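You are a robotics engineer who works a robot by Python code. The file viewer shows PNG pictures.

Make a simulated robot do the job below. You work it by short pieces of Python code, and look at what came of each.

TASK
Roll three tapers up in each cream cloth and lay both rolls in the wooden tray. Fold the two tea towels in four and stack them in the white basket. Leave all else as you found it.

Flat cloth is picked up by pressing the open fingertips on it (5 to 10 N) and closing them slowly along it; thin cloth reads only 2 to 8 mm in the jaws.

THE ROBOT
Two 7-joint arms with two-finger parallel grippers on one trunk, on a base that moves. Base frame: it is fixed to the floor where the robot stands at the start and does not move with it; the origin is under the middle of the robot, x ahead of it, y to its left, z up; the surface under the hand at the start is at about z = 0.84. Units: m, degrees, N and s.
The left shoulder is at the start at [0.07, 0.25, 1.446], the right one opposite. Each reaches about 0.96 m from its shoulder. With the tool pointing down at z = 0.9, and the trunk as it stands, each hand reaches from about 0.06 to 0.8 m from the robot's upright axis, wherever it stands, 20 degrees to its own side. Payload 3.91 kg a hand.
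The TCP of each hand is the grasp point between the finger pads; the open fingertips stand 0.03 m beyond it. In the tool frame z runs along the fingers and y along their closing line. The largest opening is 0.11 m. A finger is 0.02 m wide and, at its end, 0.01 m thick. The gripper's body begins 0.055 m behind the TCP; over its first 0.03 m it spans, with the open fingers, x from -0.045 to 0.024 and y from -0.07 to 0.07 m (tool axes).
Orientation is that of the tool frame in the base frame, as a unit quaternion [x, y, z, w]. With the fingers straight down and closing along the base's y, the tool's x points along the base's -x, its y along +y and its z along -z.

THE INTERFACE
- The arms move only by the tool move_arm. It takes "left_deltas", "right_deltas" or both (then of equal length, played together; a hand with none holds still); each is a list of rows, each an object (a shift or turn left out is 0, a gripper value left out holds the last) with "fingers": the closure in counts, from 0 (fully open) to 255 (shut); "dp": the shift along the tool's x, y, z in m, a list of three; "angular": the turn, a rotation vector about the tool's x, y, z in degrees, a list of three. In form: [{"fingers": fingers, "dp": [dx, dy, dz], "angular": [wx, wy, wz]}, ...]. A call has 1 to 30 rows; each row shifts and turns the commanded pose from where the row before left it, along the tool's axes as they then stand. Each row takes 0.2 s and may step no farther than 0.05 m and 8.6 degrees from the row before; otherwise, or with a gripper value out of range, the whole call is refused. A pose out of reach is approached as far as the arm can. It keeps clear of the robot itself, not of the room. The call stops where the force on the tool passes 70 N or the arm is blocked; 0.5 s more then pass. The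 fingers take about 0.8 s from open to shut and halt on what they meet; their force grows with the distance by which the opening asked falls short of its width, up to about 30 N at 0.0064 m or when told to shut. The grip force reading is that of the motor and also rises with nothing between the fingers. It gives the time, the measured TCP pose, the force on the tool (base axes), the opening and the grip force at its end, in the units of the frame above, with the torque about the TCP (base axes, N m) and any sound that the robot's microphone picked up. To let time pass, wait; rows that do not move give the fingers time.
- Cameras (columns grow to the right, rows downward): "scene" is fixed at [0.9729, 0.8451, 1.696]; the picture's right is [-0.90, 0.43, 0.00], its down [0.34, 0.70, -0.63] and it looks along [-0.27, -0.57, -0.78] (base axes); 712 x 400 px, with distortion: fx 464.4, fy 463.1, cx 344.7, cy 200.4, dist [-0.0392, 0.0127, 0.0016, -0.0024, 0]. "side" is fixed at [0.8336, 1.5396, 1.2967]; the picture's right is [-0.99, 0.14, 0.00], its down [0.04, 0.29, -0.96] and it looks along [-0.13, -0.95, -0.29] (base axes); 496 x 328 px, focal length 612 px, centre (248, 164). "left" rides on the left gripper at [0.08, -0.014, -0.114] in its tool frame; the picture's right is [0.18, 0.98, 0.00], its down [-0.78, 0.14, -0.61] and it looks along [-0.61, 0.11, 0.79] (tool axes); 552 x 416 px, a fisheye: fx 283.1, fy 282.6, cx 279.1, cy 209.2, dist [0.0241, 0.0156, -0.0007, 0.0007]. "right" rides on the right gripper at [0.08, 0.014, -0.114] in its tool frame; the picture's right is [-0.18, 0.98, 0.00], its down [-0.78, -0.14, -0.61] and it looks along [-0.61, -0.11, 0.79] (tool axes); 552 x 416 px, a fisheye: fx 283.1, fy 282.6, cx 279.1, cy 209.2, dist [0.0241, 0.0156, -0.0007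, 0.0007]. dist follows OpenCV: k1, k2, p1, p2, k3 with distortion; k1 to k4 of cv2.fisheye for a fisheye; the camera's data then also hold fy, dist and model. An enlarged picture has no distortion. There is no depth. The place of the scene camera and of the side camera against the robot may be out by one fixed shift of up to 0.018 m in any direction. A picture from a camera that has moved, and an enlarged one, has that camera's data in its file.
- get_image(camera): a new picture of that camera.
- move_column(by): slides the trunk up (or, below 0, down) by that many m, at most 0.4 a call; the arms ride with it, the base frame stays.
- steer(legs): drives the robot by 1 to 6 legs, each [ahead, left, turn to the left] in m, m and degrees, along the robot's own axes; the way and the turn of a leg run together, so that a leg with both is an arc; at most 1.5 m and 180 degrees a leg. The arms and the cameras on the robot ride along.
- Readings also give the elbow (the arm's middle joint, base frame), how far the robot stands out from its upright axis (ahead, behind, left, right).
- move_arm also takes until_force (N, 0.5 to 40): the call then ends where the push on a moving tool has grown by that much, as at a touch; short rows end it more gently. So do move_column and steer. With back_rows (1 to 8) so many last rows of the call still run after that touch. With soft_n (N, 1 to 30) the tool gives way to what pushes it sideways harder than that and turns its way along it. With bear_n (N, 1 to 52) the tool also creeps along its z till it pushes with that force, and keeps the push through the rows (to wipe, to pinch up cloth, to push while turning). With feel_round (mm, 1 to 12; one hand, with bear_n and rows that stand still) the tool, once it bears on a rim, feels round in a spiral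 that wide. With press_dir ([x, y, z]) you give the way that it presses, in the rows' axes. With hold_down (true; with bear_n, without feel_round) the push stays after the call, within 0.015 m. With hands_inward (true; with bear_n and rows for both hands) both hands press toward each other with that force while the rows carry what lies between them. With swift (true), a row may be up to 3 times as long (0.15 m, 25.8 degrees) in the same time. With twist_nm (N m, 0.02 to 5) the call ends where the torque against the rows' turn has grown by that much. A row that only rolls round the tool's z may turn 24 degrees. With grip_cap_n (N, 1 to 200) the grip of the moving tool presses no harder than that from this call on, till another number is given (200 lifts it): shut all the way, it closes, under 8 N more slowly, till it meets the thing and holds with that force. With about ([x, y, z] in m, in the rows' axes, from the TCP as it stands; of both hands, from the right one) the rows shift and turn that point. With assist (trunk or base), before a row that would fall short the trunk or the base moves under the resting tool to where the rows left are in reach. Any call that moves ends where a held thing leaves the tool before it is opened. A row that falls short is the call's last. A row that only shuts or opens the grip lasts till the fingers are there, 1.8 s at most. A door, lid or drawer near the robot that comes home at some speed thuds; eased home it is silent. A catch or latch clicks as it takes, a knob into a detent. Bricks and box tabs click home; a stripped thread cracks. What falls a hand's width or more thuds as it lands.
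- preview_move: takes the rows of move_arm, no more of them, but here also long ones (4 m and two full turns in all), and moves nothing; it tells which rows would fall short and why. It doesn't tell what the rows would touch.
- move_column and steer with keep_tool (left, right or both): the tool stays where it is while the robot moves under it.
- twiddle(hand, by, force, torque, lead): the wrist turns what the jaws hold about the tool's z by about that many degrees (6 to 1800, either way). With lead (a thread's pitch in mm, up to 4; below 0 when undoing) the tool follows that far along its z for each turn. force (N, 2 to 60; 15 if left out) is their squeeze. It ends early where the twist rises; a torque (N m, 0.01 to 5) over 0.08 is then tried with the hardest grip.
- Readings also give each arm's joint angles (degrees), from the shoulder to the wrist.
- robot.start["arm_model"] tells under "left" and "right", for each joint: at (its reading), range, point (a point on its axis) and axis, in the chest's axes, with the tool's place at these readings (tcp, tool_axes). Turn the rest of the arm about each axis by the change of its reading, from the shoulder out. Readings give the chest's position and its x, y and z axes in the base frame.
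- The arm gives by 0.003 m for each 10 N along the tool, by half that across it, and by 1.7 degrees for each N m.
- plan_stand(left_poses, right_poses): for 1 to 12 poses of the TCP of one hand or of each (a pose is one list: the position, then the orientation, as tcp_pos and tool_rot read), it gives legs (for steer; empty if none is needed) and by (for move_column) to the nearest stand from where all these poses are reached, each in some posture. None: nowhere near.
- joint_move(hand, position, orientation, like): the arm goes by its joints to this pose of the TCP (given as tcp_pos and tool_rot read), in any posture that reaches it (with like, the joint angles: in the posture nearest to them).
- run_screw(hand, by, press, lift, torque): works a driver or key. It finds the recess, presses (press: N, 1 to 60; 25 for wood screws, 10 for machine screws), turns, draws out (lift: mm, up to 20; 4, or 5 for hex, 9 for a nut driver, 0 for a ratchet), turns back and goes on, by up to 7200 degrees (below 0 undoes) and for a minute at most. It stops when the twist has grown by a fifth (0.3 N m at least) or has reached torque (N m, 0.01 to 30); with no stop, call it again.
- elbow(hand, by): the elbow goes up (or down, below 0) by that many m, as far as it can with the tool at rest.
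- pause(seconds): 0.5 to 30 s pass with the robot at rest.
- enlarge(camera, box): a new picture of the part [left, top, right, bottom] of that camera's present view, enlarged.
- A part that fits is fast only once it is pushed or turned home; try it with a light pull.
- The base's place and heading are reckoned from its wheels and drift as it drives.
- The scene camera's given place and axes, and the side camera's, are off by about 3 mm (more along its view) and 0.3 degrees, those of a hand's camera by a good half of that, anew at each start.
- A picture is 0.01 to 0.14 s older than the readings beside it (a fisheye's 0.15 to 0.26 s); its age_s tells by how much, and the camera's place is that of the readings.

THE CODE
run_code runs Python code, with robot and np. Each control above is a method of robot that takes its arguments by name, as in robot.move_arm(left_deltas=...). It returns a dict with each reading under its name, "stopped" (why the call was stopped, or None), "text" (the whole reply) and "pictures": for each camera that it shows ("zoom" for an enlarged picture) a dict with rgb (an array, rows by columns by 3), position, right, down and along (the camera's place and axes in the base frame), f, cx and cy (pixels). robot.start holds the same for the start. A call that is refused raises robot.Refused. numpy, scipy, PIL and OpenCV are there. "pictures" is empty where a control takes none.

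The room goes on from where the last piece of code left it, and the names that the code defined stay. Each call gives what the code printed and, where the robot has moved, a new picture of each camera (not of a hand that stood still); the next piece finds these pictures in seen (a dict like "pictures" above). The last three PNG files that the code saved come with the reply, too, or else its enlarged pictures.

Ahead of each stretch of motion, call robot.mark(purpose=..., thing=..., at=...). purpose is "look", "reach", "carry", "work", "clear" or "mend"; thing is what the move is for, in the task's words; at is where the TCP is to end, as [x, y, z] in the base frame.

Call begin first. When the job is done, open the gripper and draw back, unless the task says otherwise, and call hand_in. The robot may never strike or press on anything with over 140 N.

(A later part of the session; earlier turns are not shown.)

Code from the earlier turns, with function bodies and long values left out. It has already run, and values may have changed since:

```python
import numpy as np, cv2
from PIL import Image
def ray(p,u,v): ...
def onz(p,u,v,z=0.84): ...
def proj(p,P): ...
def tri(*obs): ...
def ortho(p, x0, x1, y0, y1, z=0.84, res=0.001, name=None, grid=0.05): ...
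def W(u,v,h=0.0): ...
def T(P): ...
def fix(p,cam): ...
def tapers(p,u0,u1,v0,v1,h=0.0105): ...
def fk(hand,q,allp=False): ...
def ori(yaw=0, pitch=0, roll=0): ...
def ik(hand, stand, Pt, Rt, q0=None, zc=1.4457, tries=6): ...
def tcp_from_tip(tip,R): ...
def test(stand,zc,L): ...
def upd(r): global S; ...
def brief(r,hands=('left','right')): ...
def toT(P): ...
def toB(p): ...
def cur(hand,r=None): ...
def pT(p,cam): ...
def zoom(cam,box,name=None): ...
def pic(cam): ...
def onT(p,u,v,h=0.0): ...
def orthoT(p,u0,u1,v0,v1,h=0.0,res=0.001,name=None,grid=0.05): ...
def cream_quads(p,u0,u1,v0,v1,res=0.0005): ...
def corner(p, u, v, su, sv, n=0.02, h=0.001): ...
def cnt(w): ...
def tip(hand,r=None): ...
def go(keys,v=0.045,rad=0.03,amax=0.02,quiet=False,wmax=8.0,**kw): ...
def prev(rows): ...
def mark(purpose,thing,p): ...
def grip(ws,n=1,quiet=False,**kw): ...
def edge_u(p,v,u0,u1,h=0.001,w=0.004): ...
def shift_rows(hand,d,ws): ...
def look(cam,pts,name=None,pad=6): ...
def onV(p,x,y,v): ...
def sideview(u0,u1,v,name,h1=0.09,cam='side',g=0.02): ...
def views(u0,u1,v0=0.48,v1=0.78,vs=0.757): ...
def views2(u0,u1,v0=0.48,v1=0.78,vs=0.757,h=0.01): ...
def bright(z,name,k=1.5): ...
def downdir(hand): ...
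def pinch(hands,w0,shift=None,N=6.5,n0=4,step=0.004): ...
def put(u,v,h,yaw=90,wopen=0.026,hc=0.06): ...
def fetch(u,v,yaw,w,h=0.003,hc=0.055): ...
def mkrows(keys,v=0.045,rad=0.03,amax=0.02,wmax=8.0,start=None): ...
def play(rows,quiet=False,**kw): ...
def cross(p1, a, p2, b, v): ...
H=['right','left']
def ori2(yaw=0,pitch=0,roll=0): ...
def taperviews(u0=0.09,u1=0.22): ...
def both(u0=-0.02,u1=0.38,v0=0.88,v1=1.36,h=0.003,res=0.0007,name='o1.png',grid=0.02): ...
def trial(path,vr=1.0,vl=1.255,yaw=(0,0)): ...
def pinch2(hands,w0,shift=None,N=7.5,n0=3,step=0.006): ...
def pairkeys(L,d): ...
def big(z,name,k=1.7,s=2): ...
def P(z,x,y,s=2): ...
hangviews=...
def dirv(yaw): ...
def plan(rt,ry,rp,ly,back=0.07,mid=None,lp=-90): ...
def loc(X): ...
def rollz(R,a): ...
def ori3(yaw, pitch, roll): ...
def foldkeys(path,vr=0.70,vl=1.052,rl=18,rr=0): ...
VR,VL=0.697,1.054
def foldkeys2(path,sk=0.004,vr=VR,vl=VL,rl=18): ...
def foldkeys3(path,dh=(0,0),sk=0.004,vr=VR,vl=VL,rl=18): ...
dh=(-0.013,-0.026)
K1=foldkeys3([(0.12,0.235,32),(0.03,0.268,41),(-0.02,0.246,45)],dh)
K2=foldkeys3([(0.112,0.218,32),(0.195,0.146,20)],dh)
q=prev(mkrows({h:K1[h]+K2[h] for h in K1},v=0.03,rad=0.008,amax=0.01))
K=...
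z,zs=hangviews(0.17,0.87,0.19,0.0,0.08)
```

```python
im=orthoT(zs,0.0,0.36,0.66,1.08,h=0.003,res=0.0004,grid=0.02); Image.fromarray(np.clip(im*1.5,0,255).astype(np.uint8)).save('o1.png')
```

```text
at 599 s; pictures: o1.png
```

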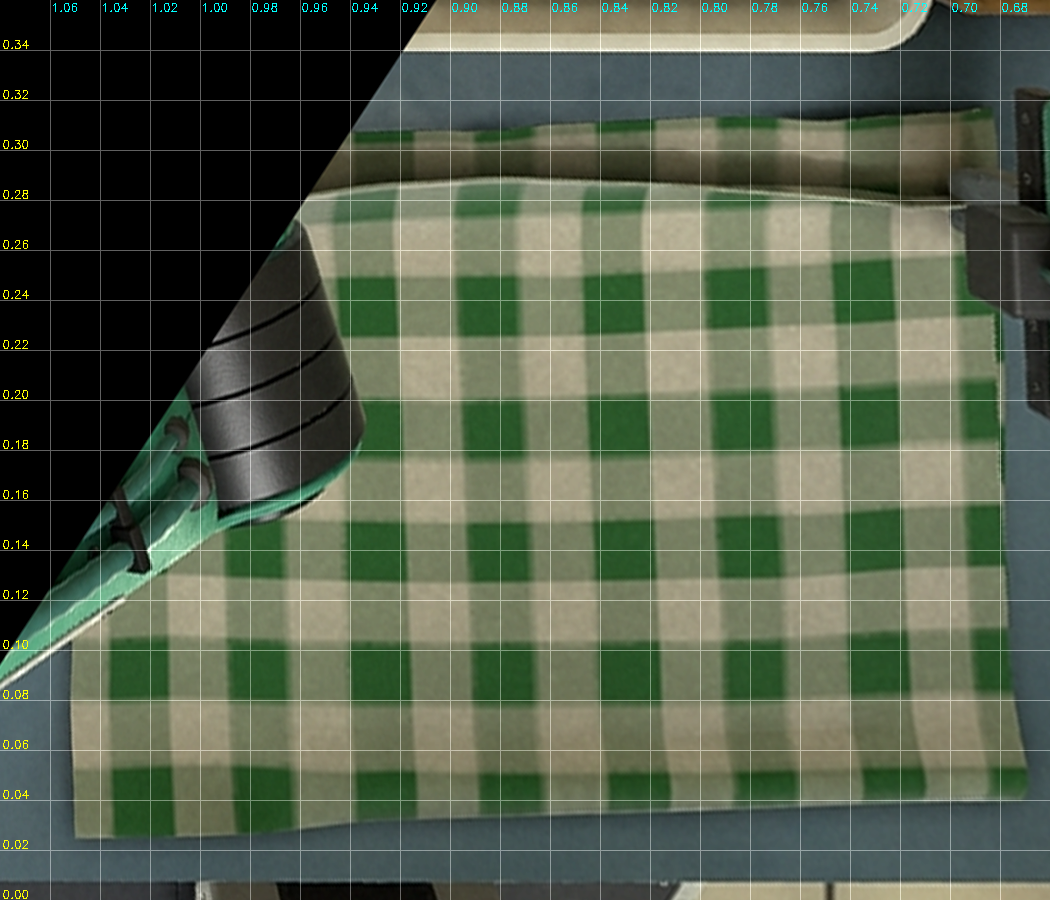

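```python
dh=(-0.012,-0.030)
K1=foldkeys3([(0.12,0.235,32),(0.03,0.268,41),(-0.02,0.246,45)],dh)
K1['right'].insert(0,((0.235,VR,0.10),ori3(90,15,0),None)); K1['left'].insert(0,((0.228,1.052,0.092),ori3(-90,15,14),None))
K2=foldkeys3([(0.112,0.218,32),(0.192,0.146,20)],dh)
K2['right']+=[((0.240,VR,0.068),ori3(90,12,0),None),((0.259,VR,0.028),ori3(90,7,0),None)]
K2['left']+=[((0.236,1.052,0.062),ori3(-90,12,13),None),((0.256,1.050,0.026),ori3(-90,7,9),None)]
q=prev(mkrows({h:K1[h]+K2[h] for h in K1},v=0.03,rad=0.008,amax=0.01))
if 'every row' in q['text']:
    mark('mend','green tea towel, first fold',K2['right'][-1][0])
    go(K1,v=0.035,rad=0.04,amax=0.01,quiet=True); go(K2,v=[0.03,0.03,0.025,0.018],rad=0.04,amax=0.01)
    z,zs=hangviews(0.17,0.87,0.19,0.0,0.08)
    im=orthoT(zs,0.0,0.36,0.66,1.08,h=0.003,res=0.0004,grid=0.02); Image.fromarray(np.clip(im*1.5,0,255).astype(np.uint8)).save('o2.png')
    both(0.12,0.38,0.64,1.12,h=0.004,res=0.0006)
```

```text
29 rows: every row is in reach
t 607.4 stopped: None
  right tip [0.2602 0.6979 0.0302] z [-0.12 -0.   -0.99] y [-0.99 -0.    0.12] F [0.1, 0.1, 0.2] w 0.0018 g 30.0 q [66.6, 33.3, -114.0, 94.8, 70.6, -59.3, -20.3] el [0.18 0.41 0.46]
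  left tip [0.2559 1.0504 0.0256] z [-0.12  0.16 -0.98] y [ 0.99 -0.   -0.12] F [0.2, -0.7, 0.0] w 0.002 g 29.5 q [72.0, 28.5, -123.5, 93.9, 71.5, -61.4, -14.8] el [0.21 1.29 0.48]
at 608 s; pictures: scene, right, left, side, z3.png, o2.png, o1.png
```

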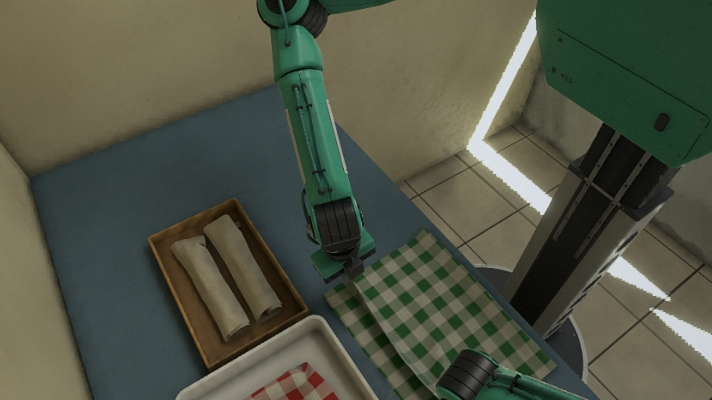

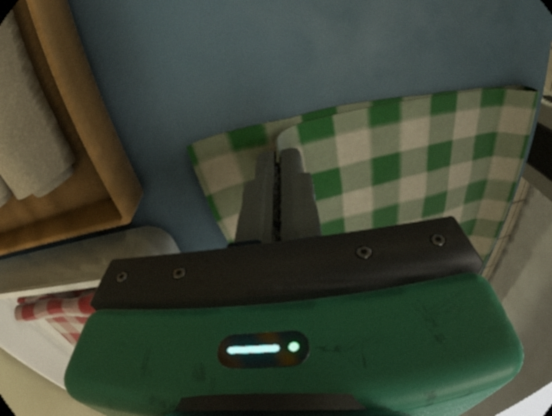

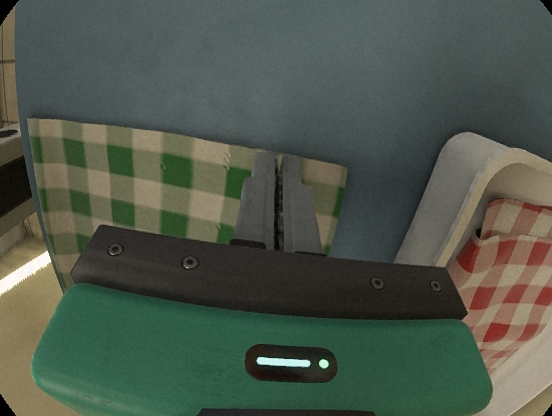

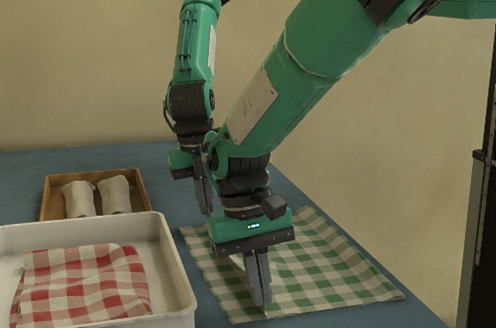

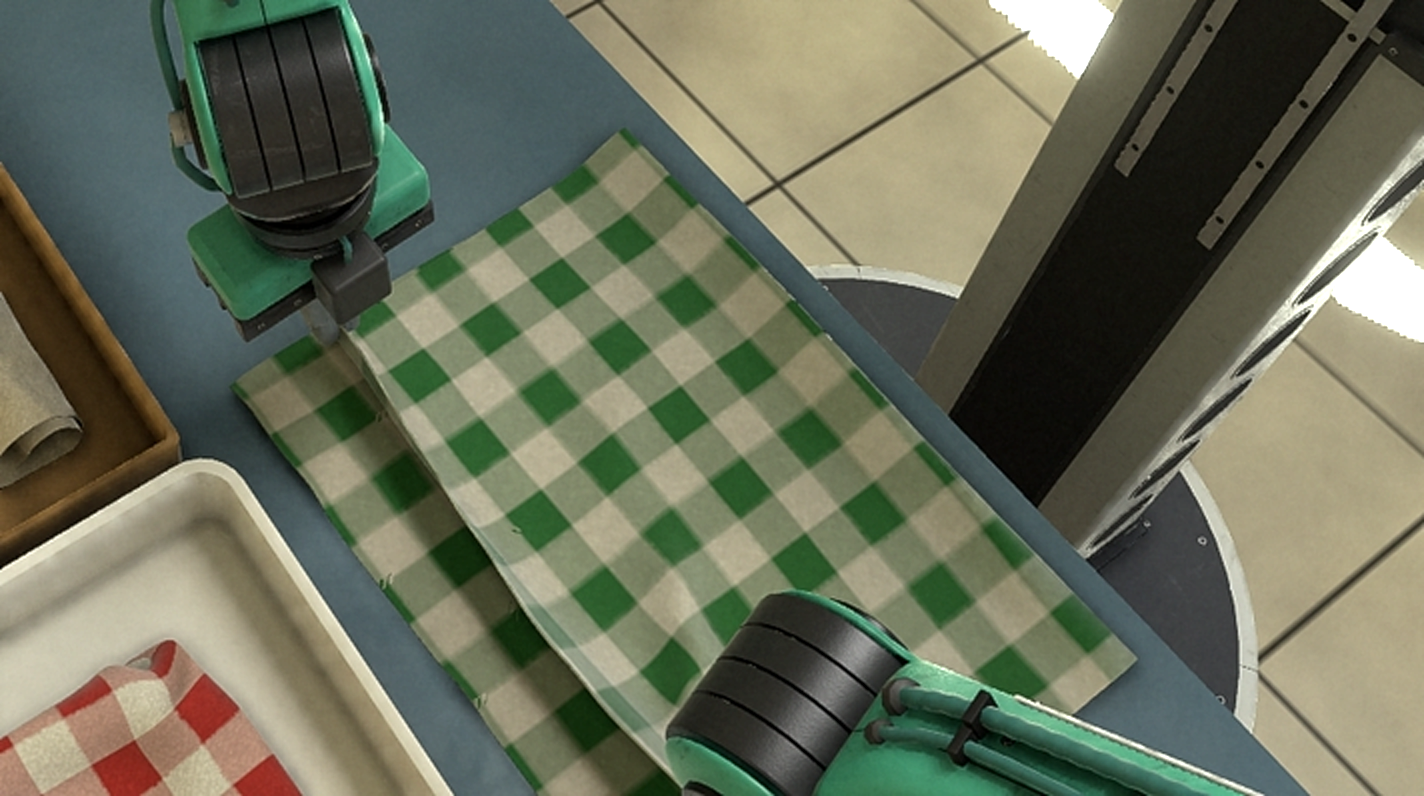

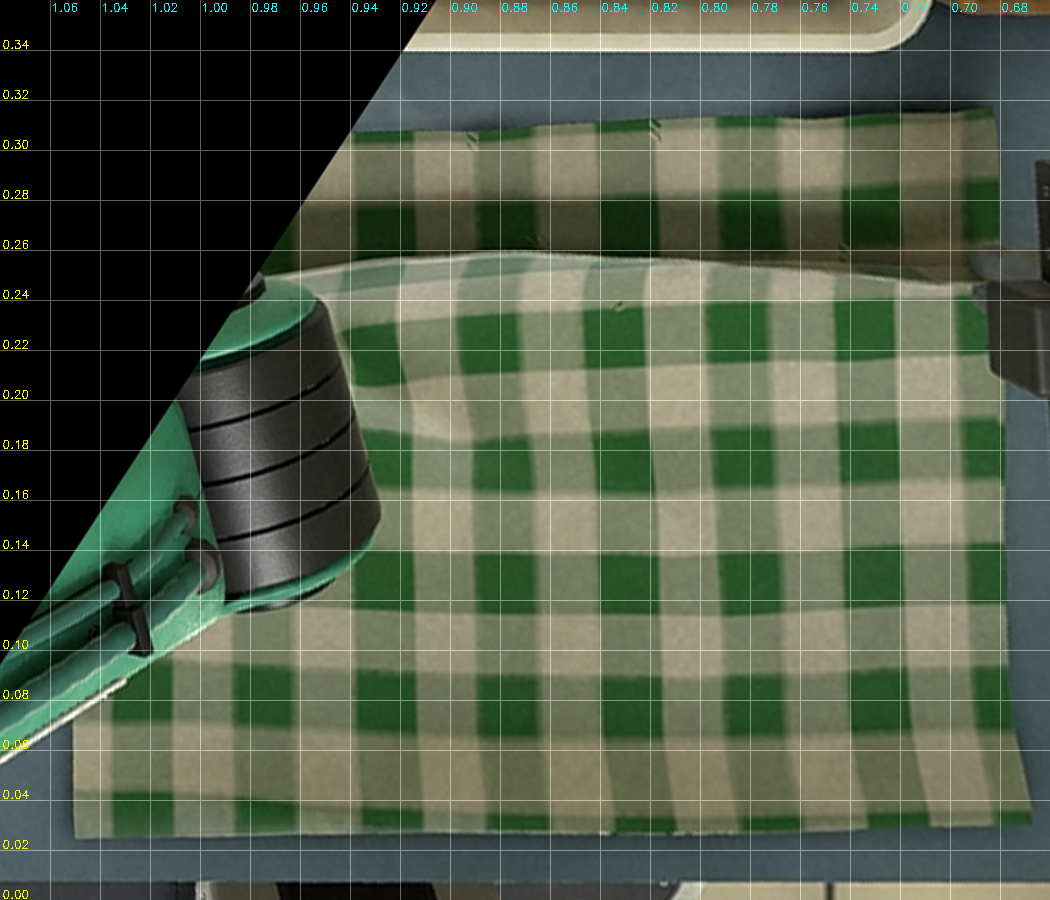

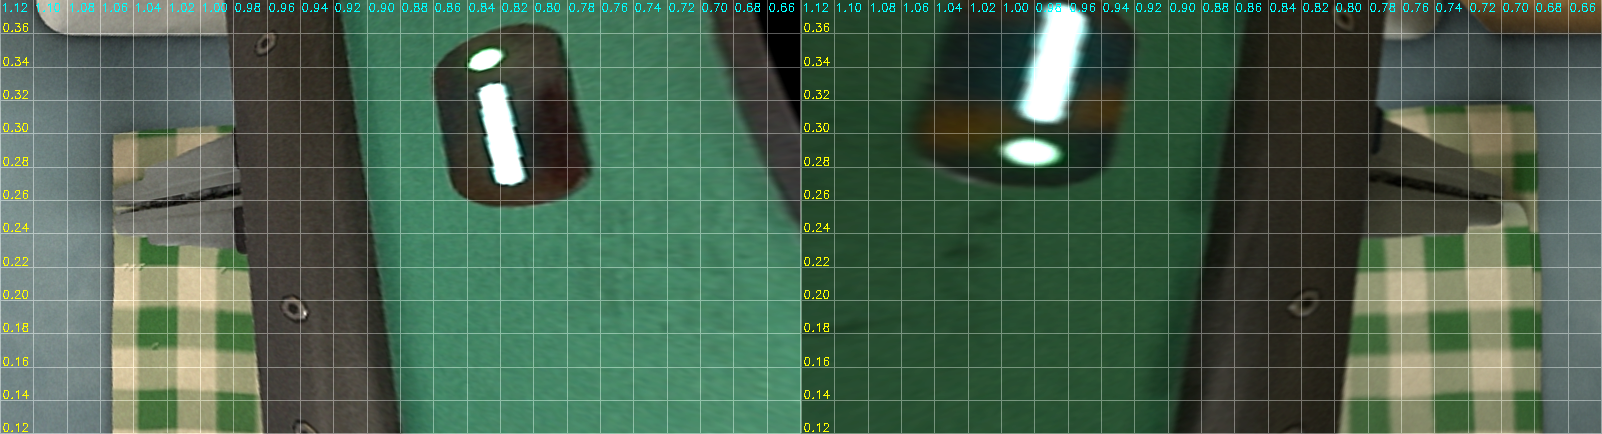

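```python
K={'right':[((0.274,VR,0.015),ori3(90,5,0),None)],'left':[((0.270,1.049,0.012),ori3(-90,5,8),None)]}
mark('work','green tea towel, first fold',K['right'][-1][0])
rows=mkrows(K,v=0.008,amax=0.006); play(rows,quiet=True)
mark('clear','green tea towel',(0.29,VR,0.015))
play({h:shift_rows(h,(0.018,0,0.001),[0.014,0.026,0.038])+[{}] for h in H})
z,zs=hangviews(0.17,0.87,0.19,0.0,0.08)
im=orthoT(zs,0.0,0.36,0.66,1.08,h=0.003,res=0.0004,grid=0.02); Image.fromarray(np.clip(im*1.5,0,255).astype(np.uint8)).save('o2.png')
both(0.12,0.38,0.64,1.12,h=0.004,res=0.0006)
```

```text
t 609.9 stopped: None
  right tip [0.2922 0.6969 0.0151] z [-0.08 -0.   -1.  ] y [-1.   -0.    0.08] F [0.0, 0.0, 0.2] w 0.038 g 0.0 q [65.6, 31.5, -113.0, 89.0, 70.5, -57.6, -23.3] el [0.18 0.42 0.45]
  left tip [0.2877 1.0482 0.0126] z [-0.09  0.14 -0.99] y [ 1.   -0.   -0.09] F [0.2, -0.9, 0.0] w 0.038 g 0.0 q [70.7, 27.1, -122.1, 88.2, 72.1, -59.6, -18.5] el [0.21 1.28 0.47]
at 610 s; pictures: scene, right, left, side, z3.png, o2.png, o1.png
```

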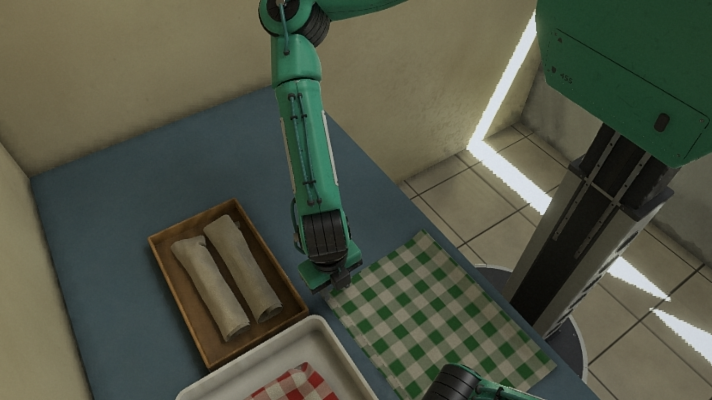

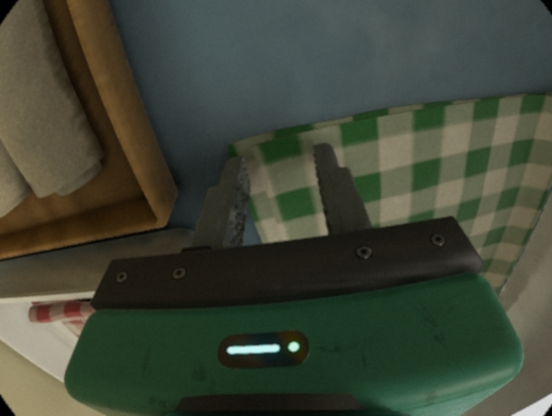

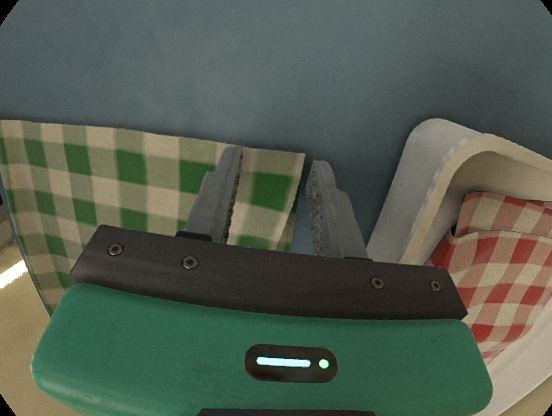

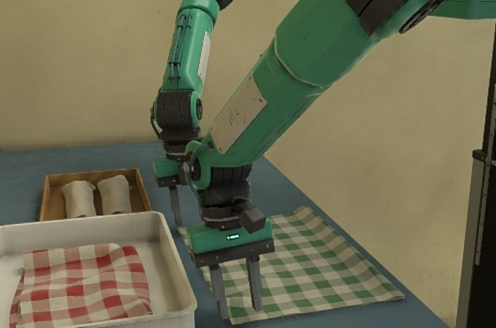

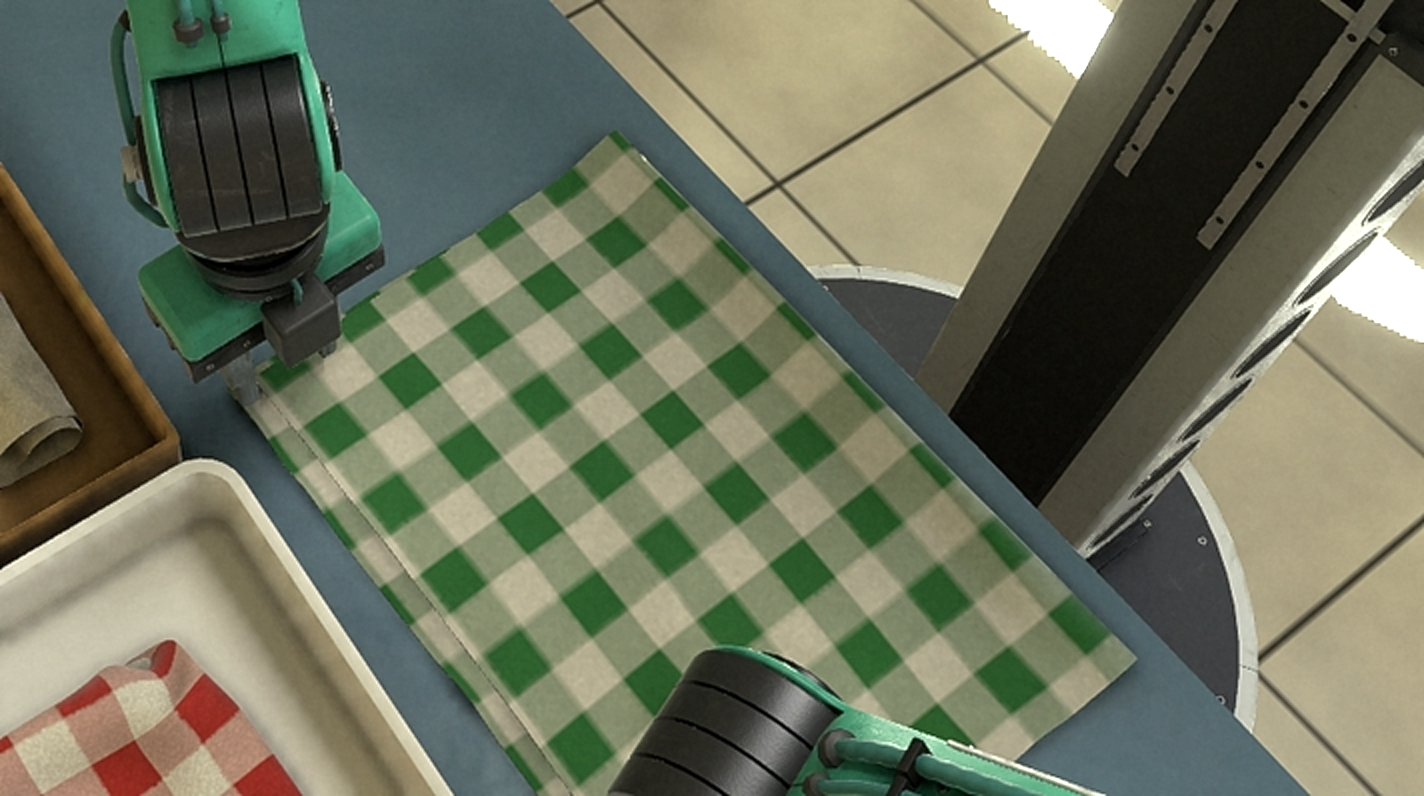

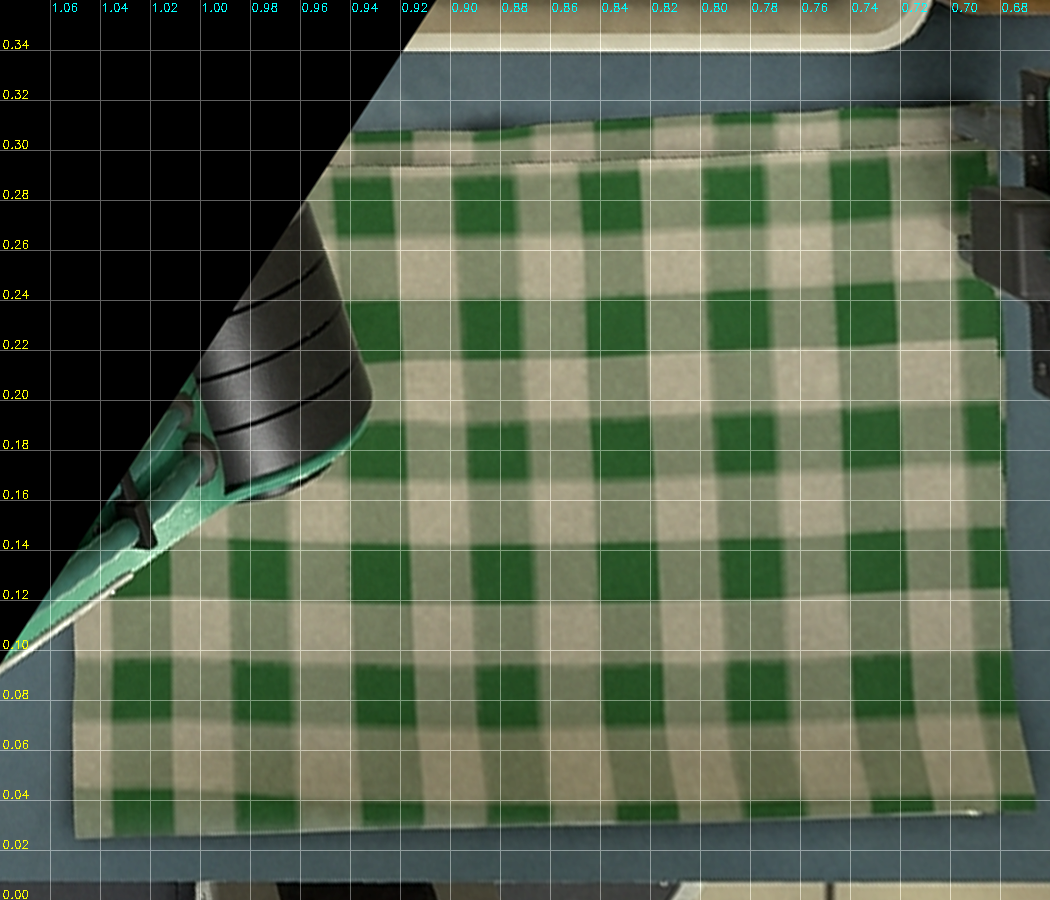

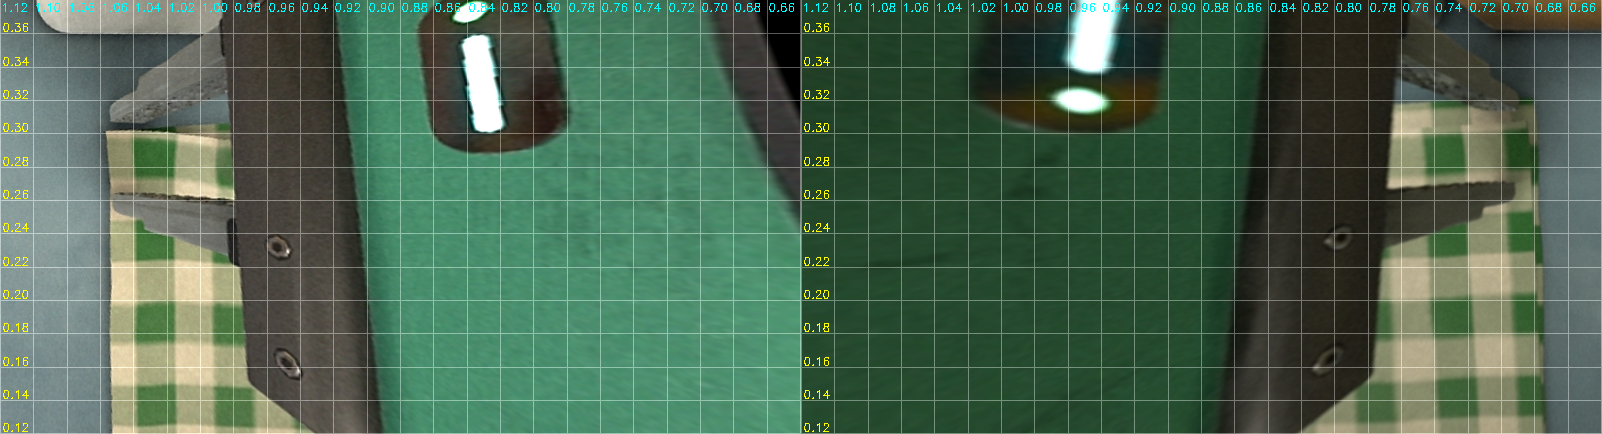

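```python
def pairkeysCW(L,d,dp=(0,0)):
    # right hand = far edge (swings to the right), left hand = spine (swings to the left); th<0 is clockwise
    K={'right':[],'left':[]}
    for u,v,h,th,p in L:
        e=np.array([np.cos(np.radians(th)),np.sin(np.radians(th)),0])*d/2; m=np.array([u,v,h])
        K['right'].append((m+e,ori2(th,0,p),None)); K['left'].append((m-e,ori2(th,0,p),None))
    return K
print(ori2(-90,0,26)[:,2], ori2(90,0,-26)[:,2])
for lp in (0,8,14):
    K={'right':[((0.285,0.715,0.065),ori(70,8),0.053),((0.29,0.84,0.06),ori(12,15),0.053),((0.2945,0.866,0.028),ori(2,16),0.053)],
       'left':[((0.25,1.04,0.07),ori(-70,6),0.053),((0.07,0.895,0.07),ori(-10,lp),0.053),((0.042,0.866,0.035),ori(2,lp),0.053)]}
    K['right']+=[((0.2945,0.866,0.0),None,None),((0.31,0.866,0.22),ori(0,8),None)]; K['left']+=[((0.042,0.866,0.0),None,None),((0.06,0.866,0.22),ori(0,lp+10),None)]
    q=prev(mkrows(K,v=0.045,rad=0.03))
```

```text
[ 4.38371147e-01  9.73379481e-17 -8.98794046e-01] [ 4.38371147e-01 -9.73379481e-17 -8.98794046e-01]
19 rows: every row is in reach
19 rows: every row is in reach
19 rows: every row is in reach
at 610 s; pictures: scene, side
```

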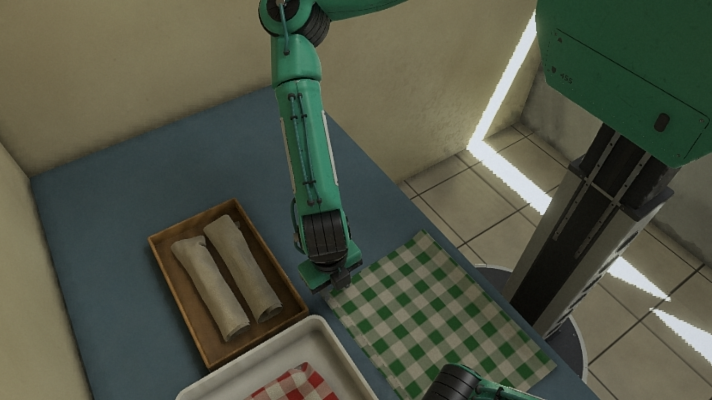

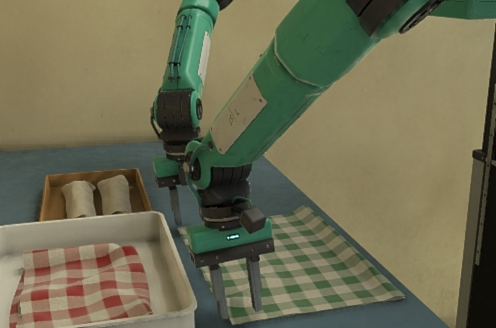

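```python
def carryCW(d=0.245,vm=0.925,hf=0.035):
    K=pairkeysCW([(0.18,0.866,0.215,0,0),(0.27,0.88,0.27,-30,8),(0.45,0.905,0.275,-70,18),(0.595,vm,0.27,-90,26)],d)
    K['left']+=[((0.715,vm+0.115,0.21),ori2(-110,0,44),None),((0.55,vm+d/2,0.135),ori2(-90,0,38),None),((0.423,vm+d/2,hf),ori2(-90,0,33),None)]
    K['right']+=[((0.625,vm-0.11,0.217),ori2(-95,0,34),None),((0.55,vm-d/2,0.135),ori2(-90,0,34),None),((0.423,vm-d/2,hf),ori2(-90,0,33),None)]
    return K
K0={'right':[((0.29,0.84,0.06),ori(12,15),None),((0.2945,0.866,0.0),ori(2,16),None)],'left':[((0.07,0.895,0.07),ori(-10,4),None),((0.042,0.866,0.0),ori(2,4),None)]}
Kc=carryCW(); K={h:K0[h]+Kc[h] for h in H}
q=prev(mkrows(K,v=0.049,rad=0.01,amax=0.05))
```

```text
41 rows: every row is in reach
at 610 s; pictures: scene, side
```

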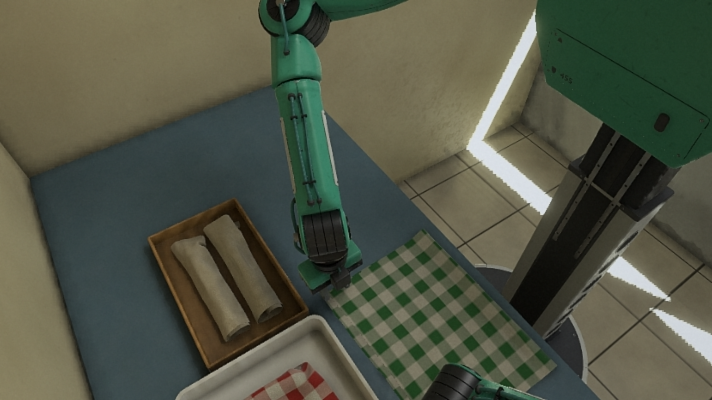

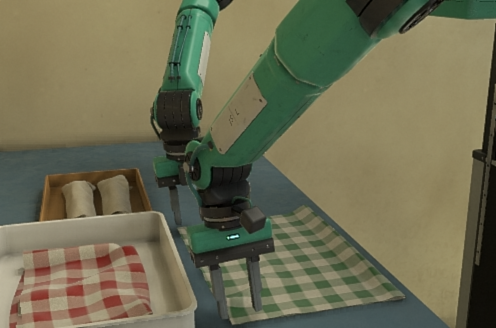

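```python
K={'right':[((0.285,0.705,0.062),ori(78,7),0.053),((0.288,0.835,0.06),ori(14,15),0.053),((0.2945,0.866,0.026),ori(2,16),0.053)],
   'left':[((0.265,1.043,0.065),ori(-78,5,5),0.053),((0.07,0.90,0.07),ori(-10,3),0.053),((0.041,0.866,0.036),ori(2,2),0.053)]}
mark('reach','green tea towel, middle of edge and fold',K['right'][-1][0])
go(K,v=0.04,rad=0.03,amax=0.015)
A=pic('right'); zr=look('right',[(u,v,0) for u in(0.27,0.33) for v in(0.81,0.92)]); zl=look('left',[(u,v,0) for u in(0.0,0.08) for v in(0.81,0.92)])
i1=orthoT(zr,0.25,0.34,0.80,0.93,h=0.003,res=0.0002,grid=0.01); i2=orthoT(zl,0.0,0.09,0.80,0.93,h=0.006,res=0.0002,grid=0.01)
Image.fromarray(np.clip(np.hstack([i1,i2])*1.5,0,255).astype(np.uint8)).save('o1.png'); big(zl,'z1.png',1.5)
```

```text
t 613.2 stopped: None
  right tip [0.2932 0.8662 0.0269] z [-0.27 -0.   -0.96] y [-0.04  1.    0.01] F [0.0, 0.0, 0.3] w 0.053 g 0.1 q [60.3, 10.1, -102.1, 70.0, 81.3, -71.7, 60.6] el [0.21 0.56 0.4 ]
  left tip [0.0409 0.8665 0.0367] z [-0.04  0.   -1.  ] y [-0.03  1.    0.01] F [0.2, -0.5, 0.2] w 0.053 g 0.1 q [46.4, 17.3, -110.2, 112.5, 39.9, -80.6, 109.2] el [0.14 1.22 0.33]
Traceback (most recent call last):
  File "code196", line 7, in <module>
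    Image.fromarray(np.clip(np.hstack([i1,i2])*1.5,0,255).astype(np.uint8)).save('o1.png'); big(zl,'z1.png',1.5)
                            ~~~~~~~~~^^^^^^^^^
ValueError: all the input array dimensions except for the concatenation axis must match exactly, but along dimension 0, the array at index 0 has size 451 and the array at index 1 has size 450
at 613 s; pictures: scene, right, left, side, 1108_zoom.png, 1110_zoom.png
```

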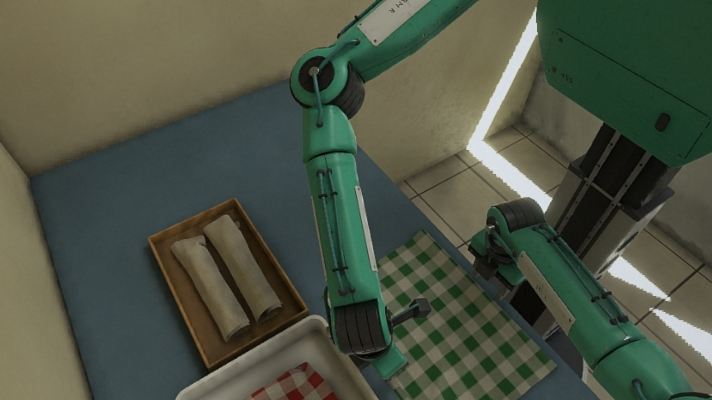

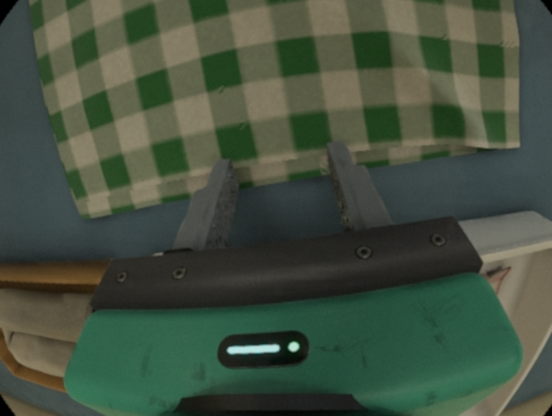

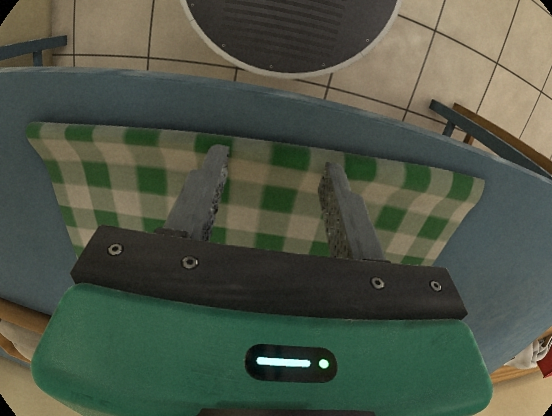

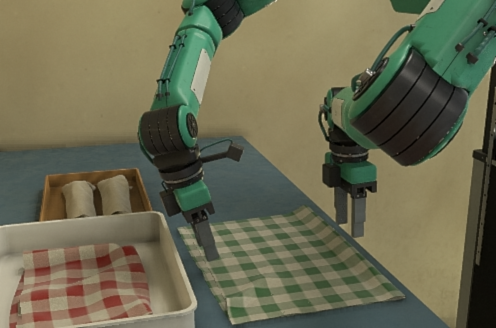

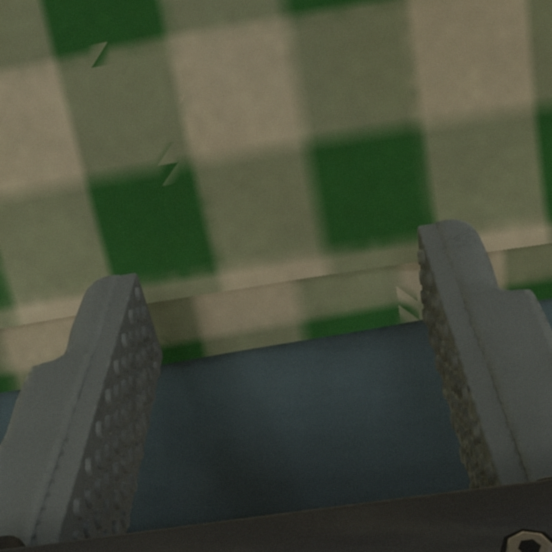

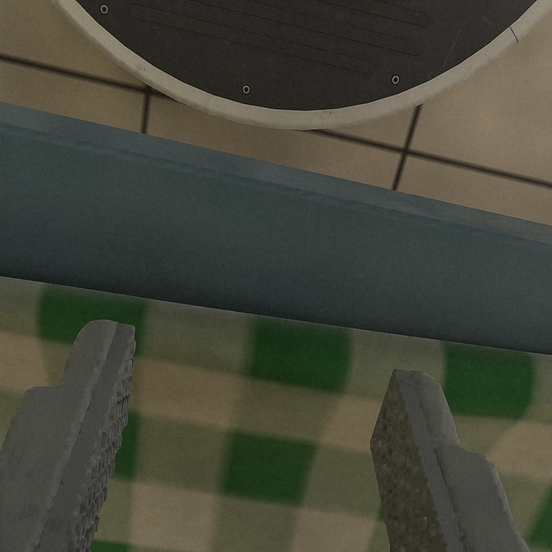

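```python
Image.fromarray(np.clip(np.hstack([i1[:450],i2[:450]])*1.5,0,255).astype(np.uint8)).save('o1.png')
for px in [(165,364),(300,343),(420,320)]: print('lower edge',onT(zr,*px,0.002).round(4))
for px in [(150,304),(300,281),(415,264)]: print('top edge',onT(zr,*px,0.004).round(4))
print('centre line lower',onT(zr,302,330,0.002).round(4))
for px in [(50,284),(250,313),(450,342)]: print('spine',[onT(zl,*px,hh).round(4) for hh in (0.005,0.012)])
print([onT(zl,252,320,hh).round(4) for hh in (0.005,0.012)], onT(zl,228,440,0.004).round(4))
```

```text
lower edge [0.3133 0.8347 0.002 ]
lower edge [0.3121 0.8678 0.002 ]
lower edge [0.31   0.8964 0.002 ]
top edge [0.2978 0.8344 0.004 ]
top edge [0.2968 0.8697 0.004 ]
top edge [0.2962 0.8959 0.004 ]
centre line lower [0.309  0.8686 0.002 ]
spine [array([0.0417, 0.8121, 0.005 ]), array([0.0388, 0.8135, 0.012 ])]
spine [array([0.0389, 0.8617, 0.005 ]), array([0.0361, 0.8611, 0.012 ])]
spine [array([0.0359, 0.914 , 0.005 ]), array([0.0332, 0.9115, 0.012 ])]
[array([0.0406, 0.8625, 0.005 ]), array([0.0377, 0.862 , 0.012 ])] [0.0777 0.8631 0.004 ]
at 613 s; pictures: o1.png
```

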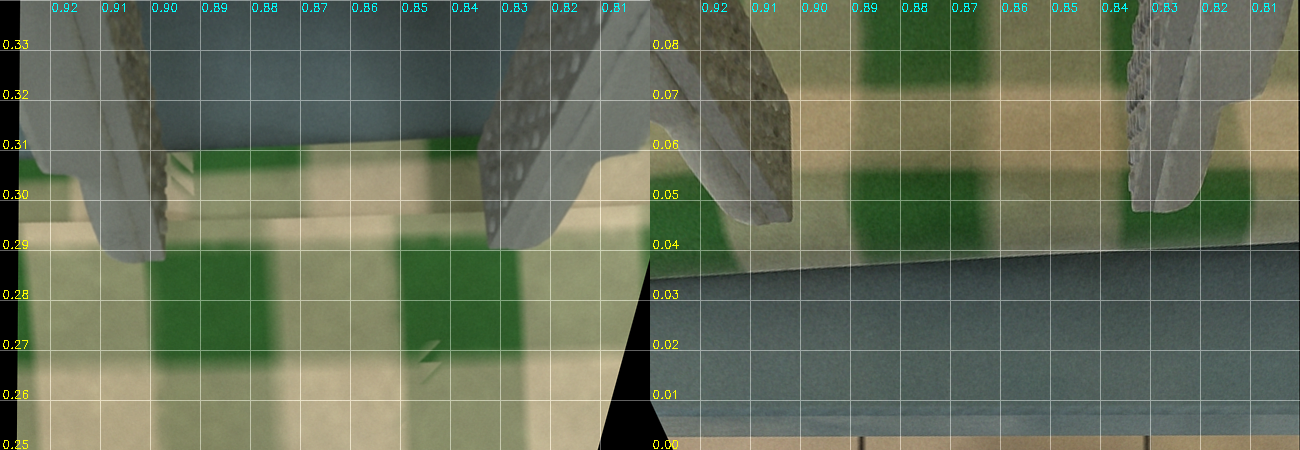

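```python
print('finger outer corners',onT(zr,162,356,0.0241).round(4),onT(zr,421,283,0.0241).round(4))
K={'right':[((0.2968,0.870,0.008),ori(3,16),0.053)],'left':[((0.042,0.863,0.009),ori(3,2),0.053)]}
mark('reach','green tea towel, middle of edge and fold',K['right'][-1][0])
go(K,v=0.008,amax=0.005,quiet=True)
r=pinch2(['right','left'],0.053,shift={'right':(-0.003,0,0),'left':(0.003,0,0)},N=6.5)
zr=look('right',[(u,v,h) for u in(0.24,0.33) for v in(0.81,0.93) for h in (0,0.03)]); big(zr,'z1.png',1.6)
zl=look('left',[(u,v,h) for u in(0.0,0.08) for v in(0.81,0.92) for h in (0,0.03)]); big(zl,'z2.png',1.6)
z=look('side',[(u,v,h) for u in(0.0,0.34) for v in(0.7,1.05) for h in (0,0.06)]); big(z,'z3.png',1.5)
```

```text
finger outer corners [0.3047 0.8394 0.0241] [0.2959 0.8948 0.0241]
t 619.8 stopped: None
  right tip [0.2948 0.8703 0.0019] z [-0.27 -0.   -0.96] y [-0.06  1.    0.01] F [-0.4, -1.1, 8.4] w 0.0022 g 30.4 q [57.9, 7.9, -101.9, 64.8, 80.5, -70.6, 57.0] el [0.2  0.58 0.39]
  left tip [4.710e-02 8.631e-01 2.000e-04] z [-0.03 -0.   -1.  ] y [-0.05  1.   -0.  ] F [-0.3, -1.4, 5.2] w 0.0088 g 20.3 q [43.8, 16.9, -110.2, 106.5, 38.1, -76.5, 107.0] el [0.13 1.21 0.32]
at 620 s; pictures: scene, right, left, side, z1.png, z2.png, z3.png
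```

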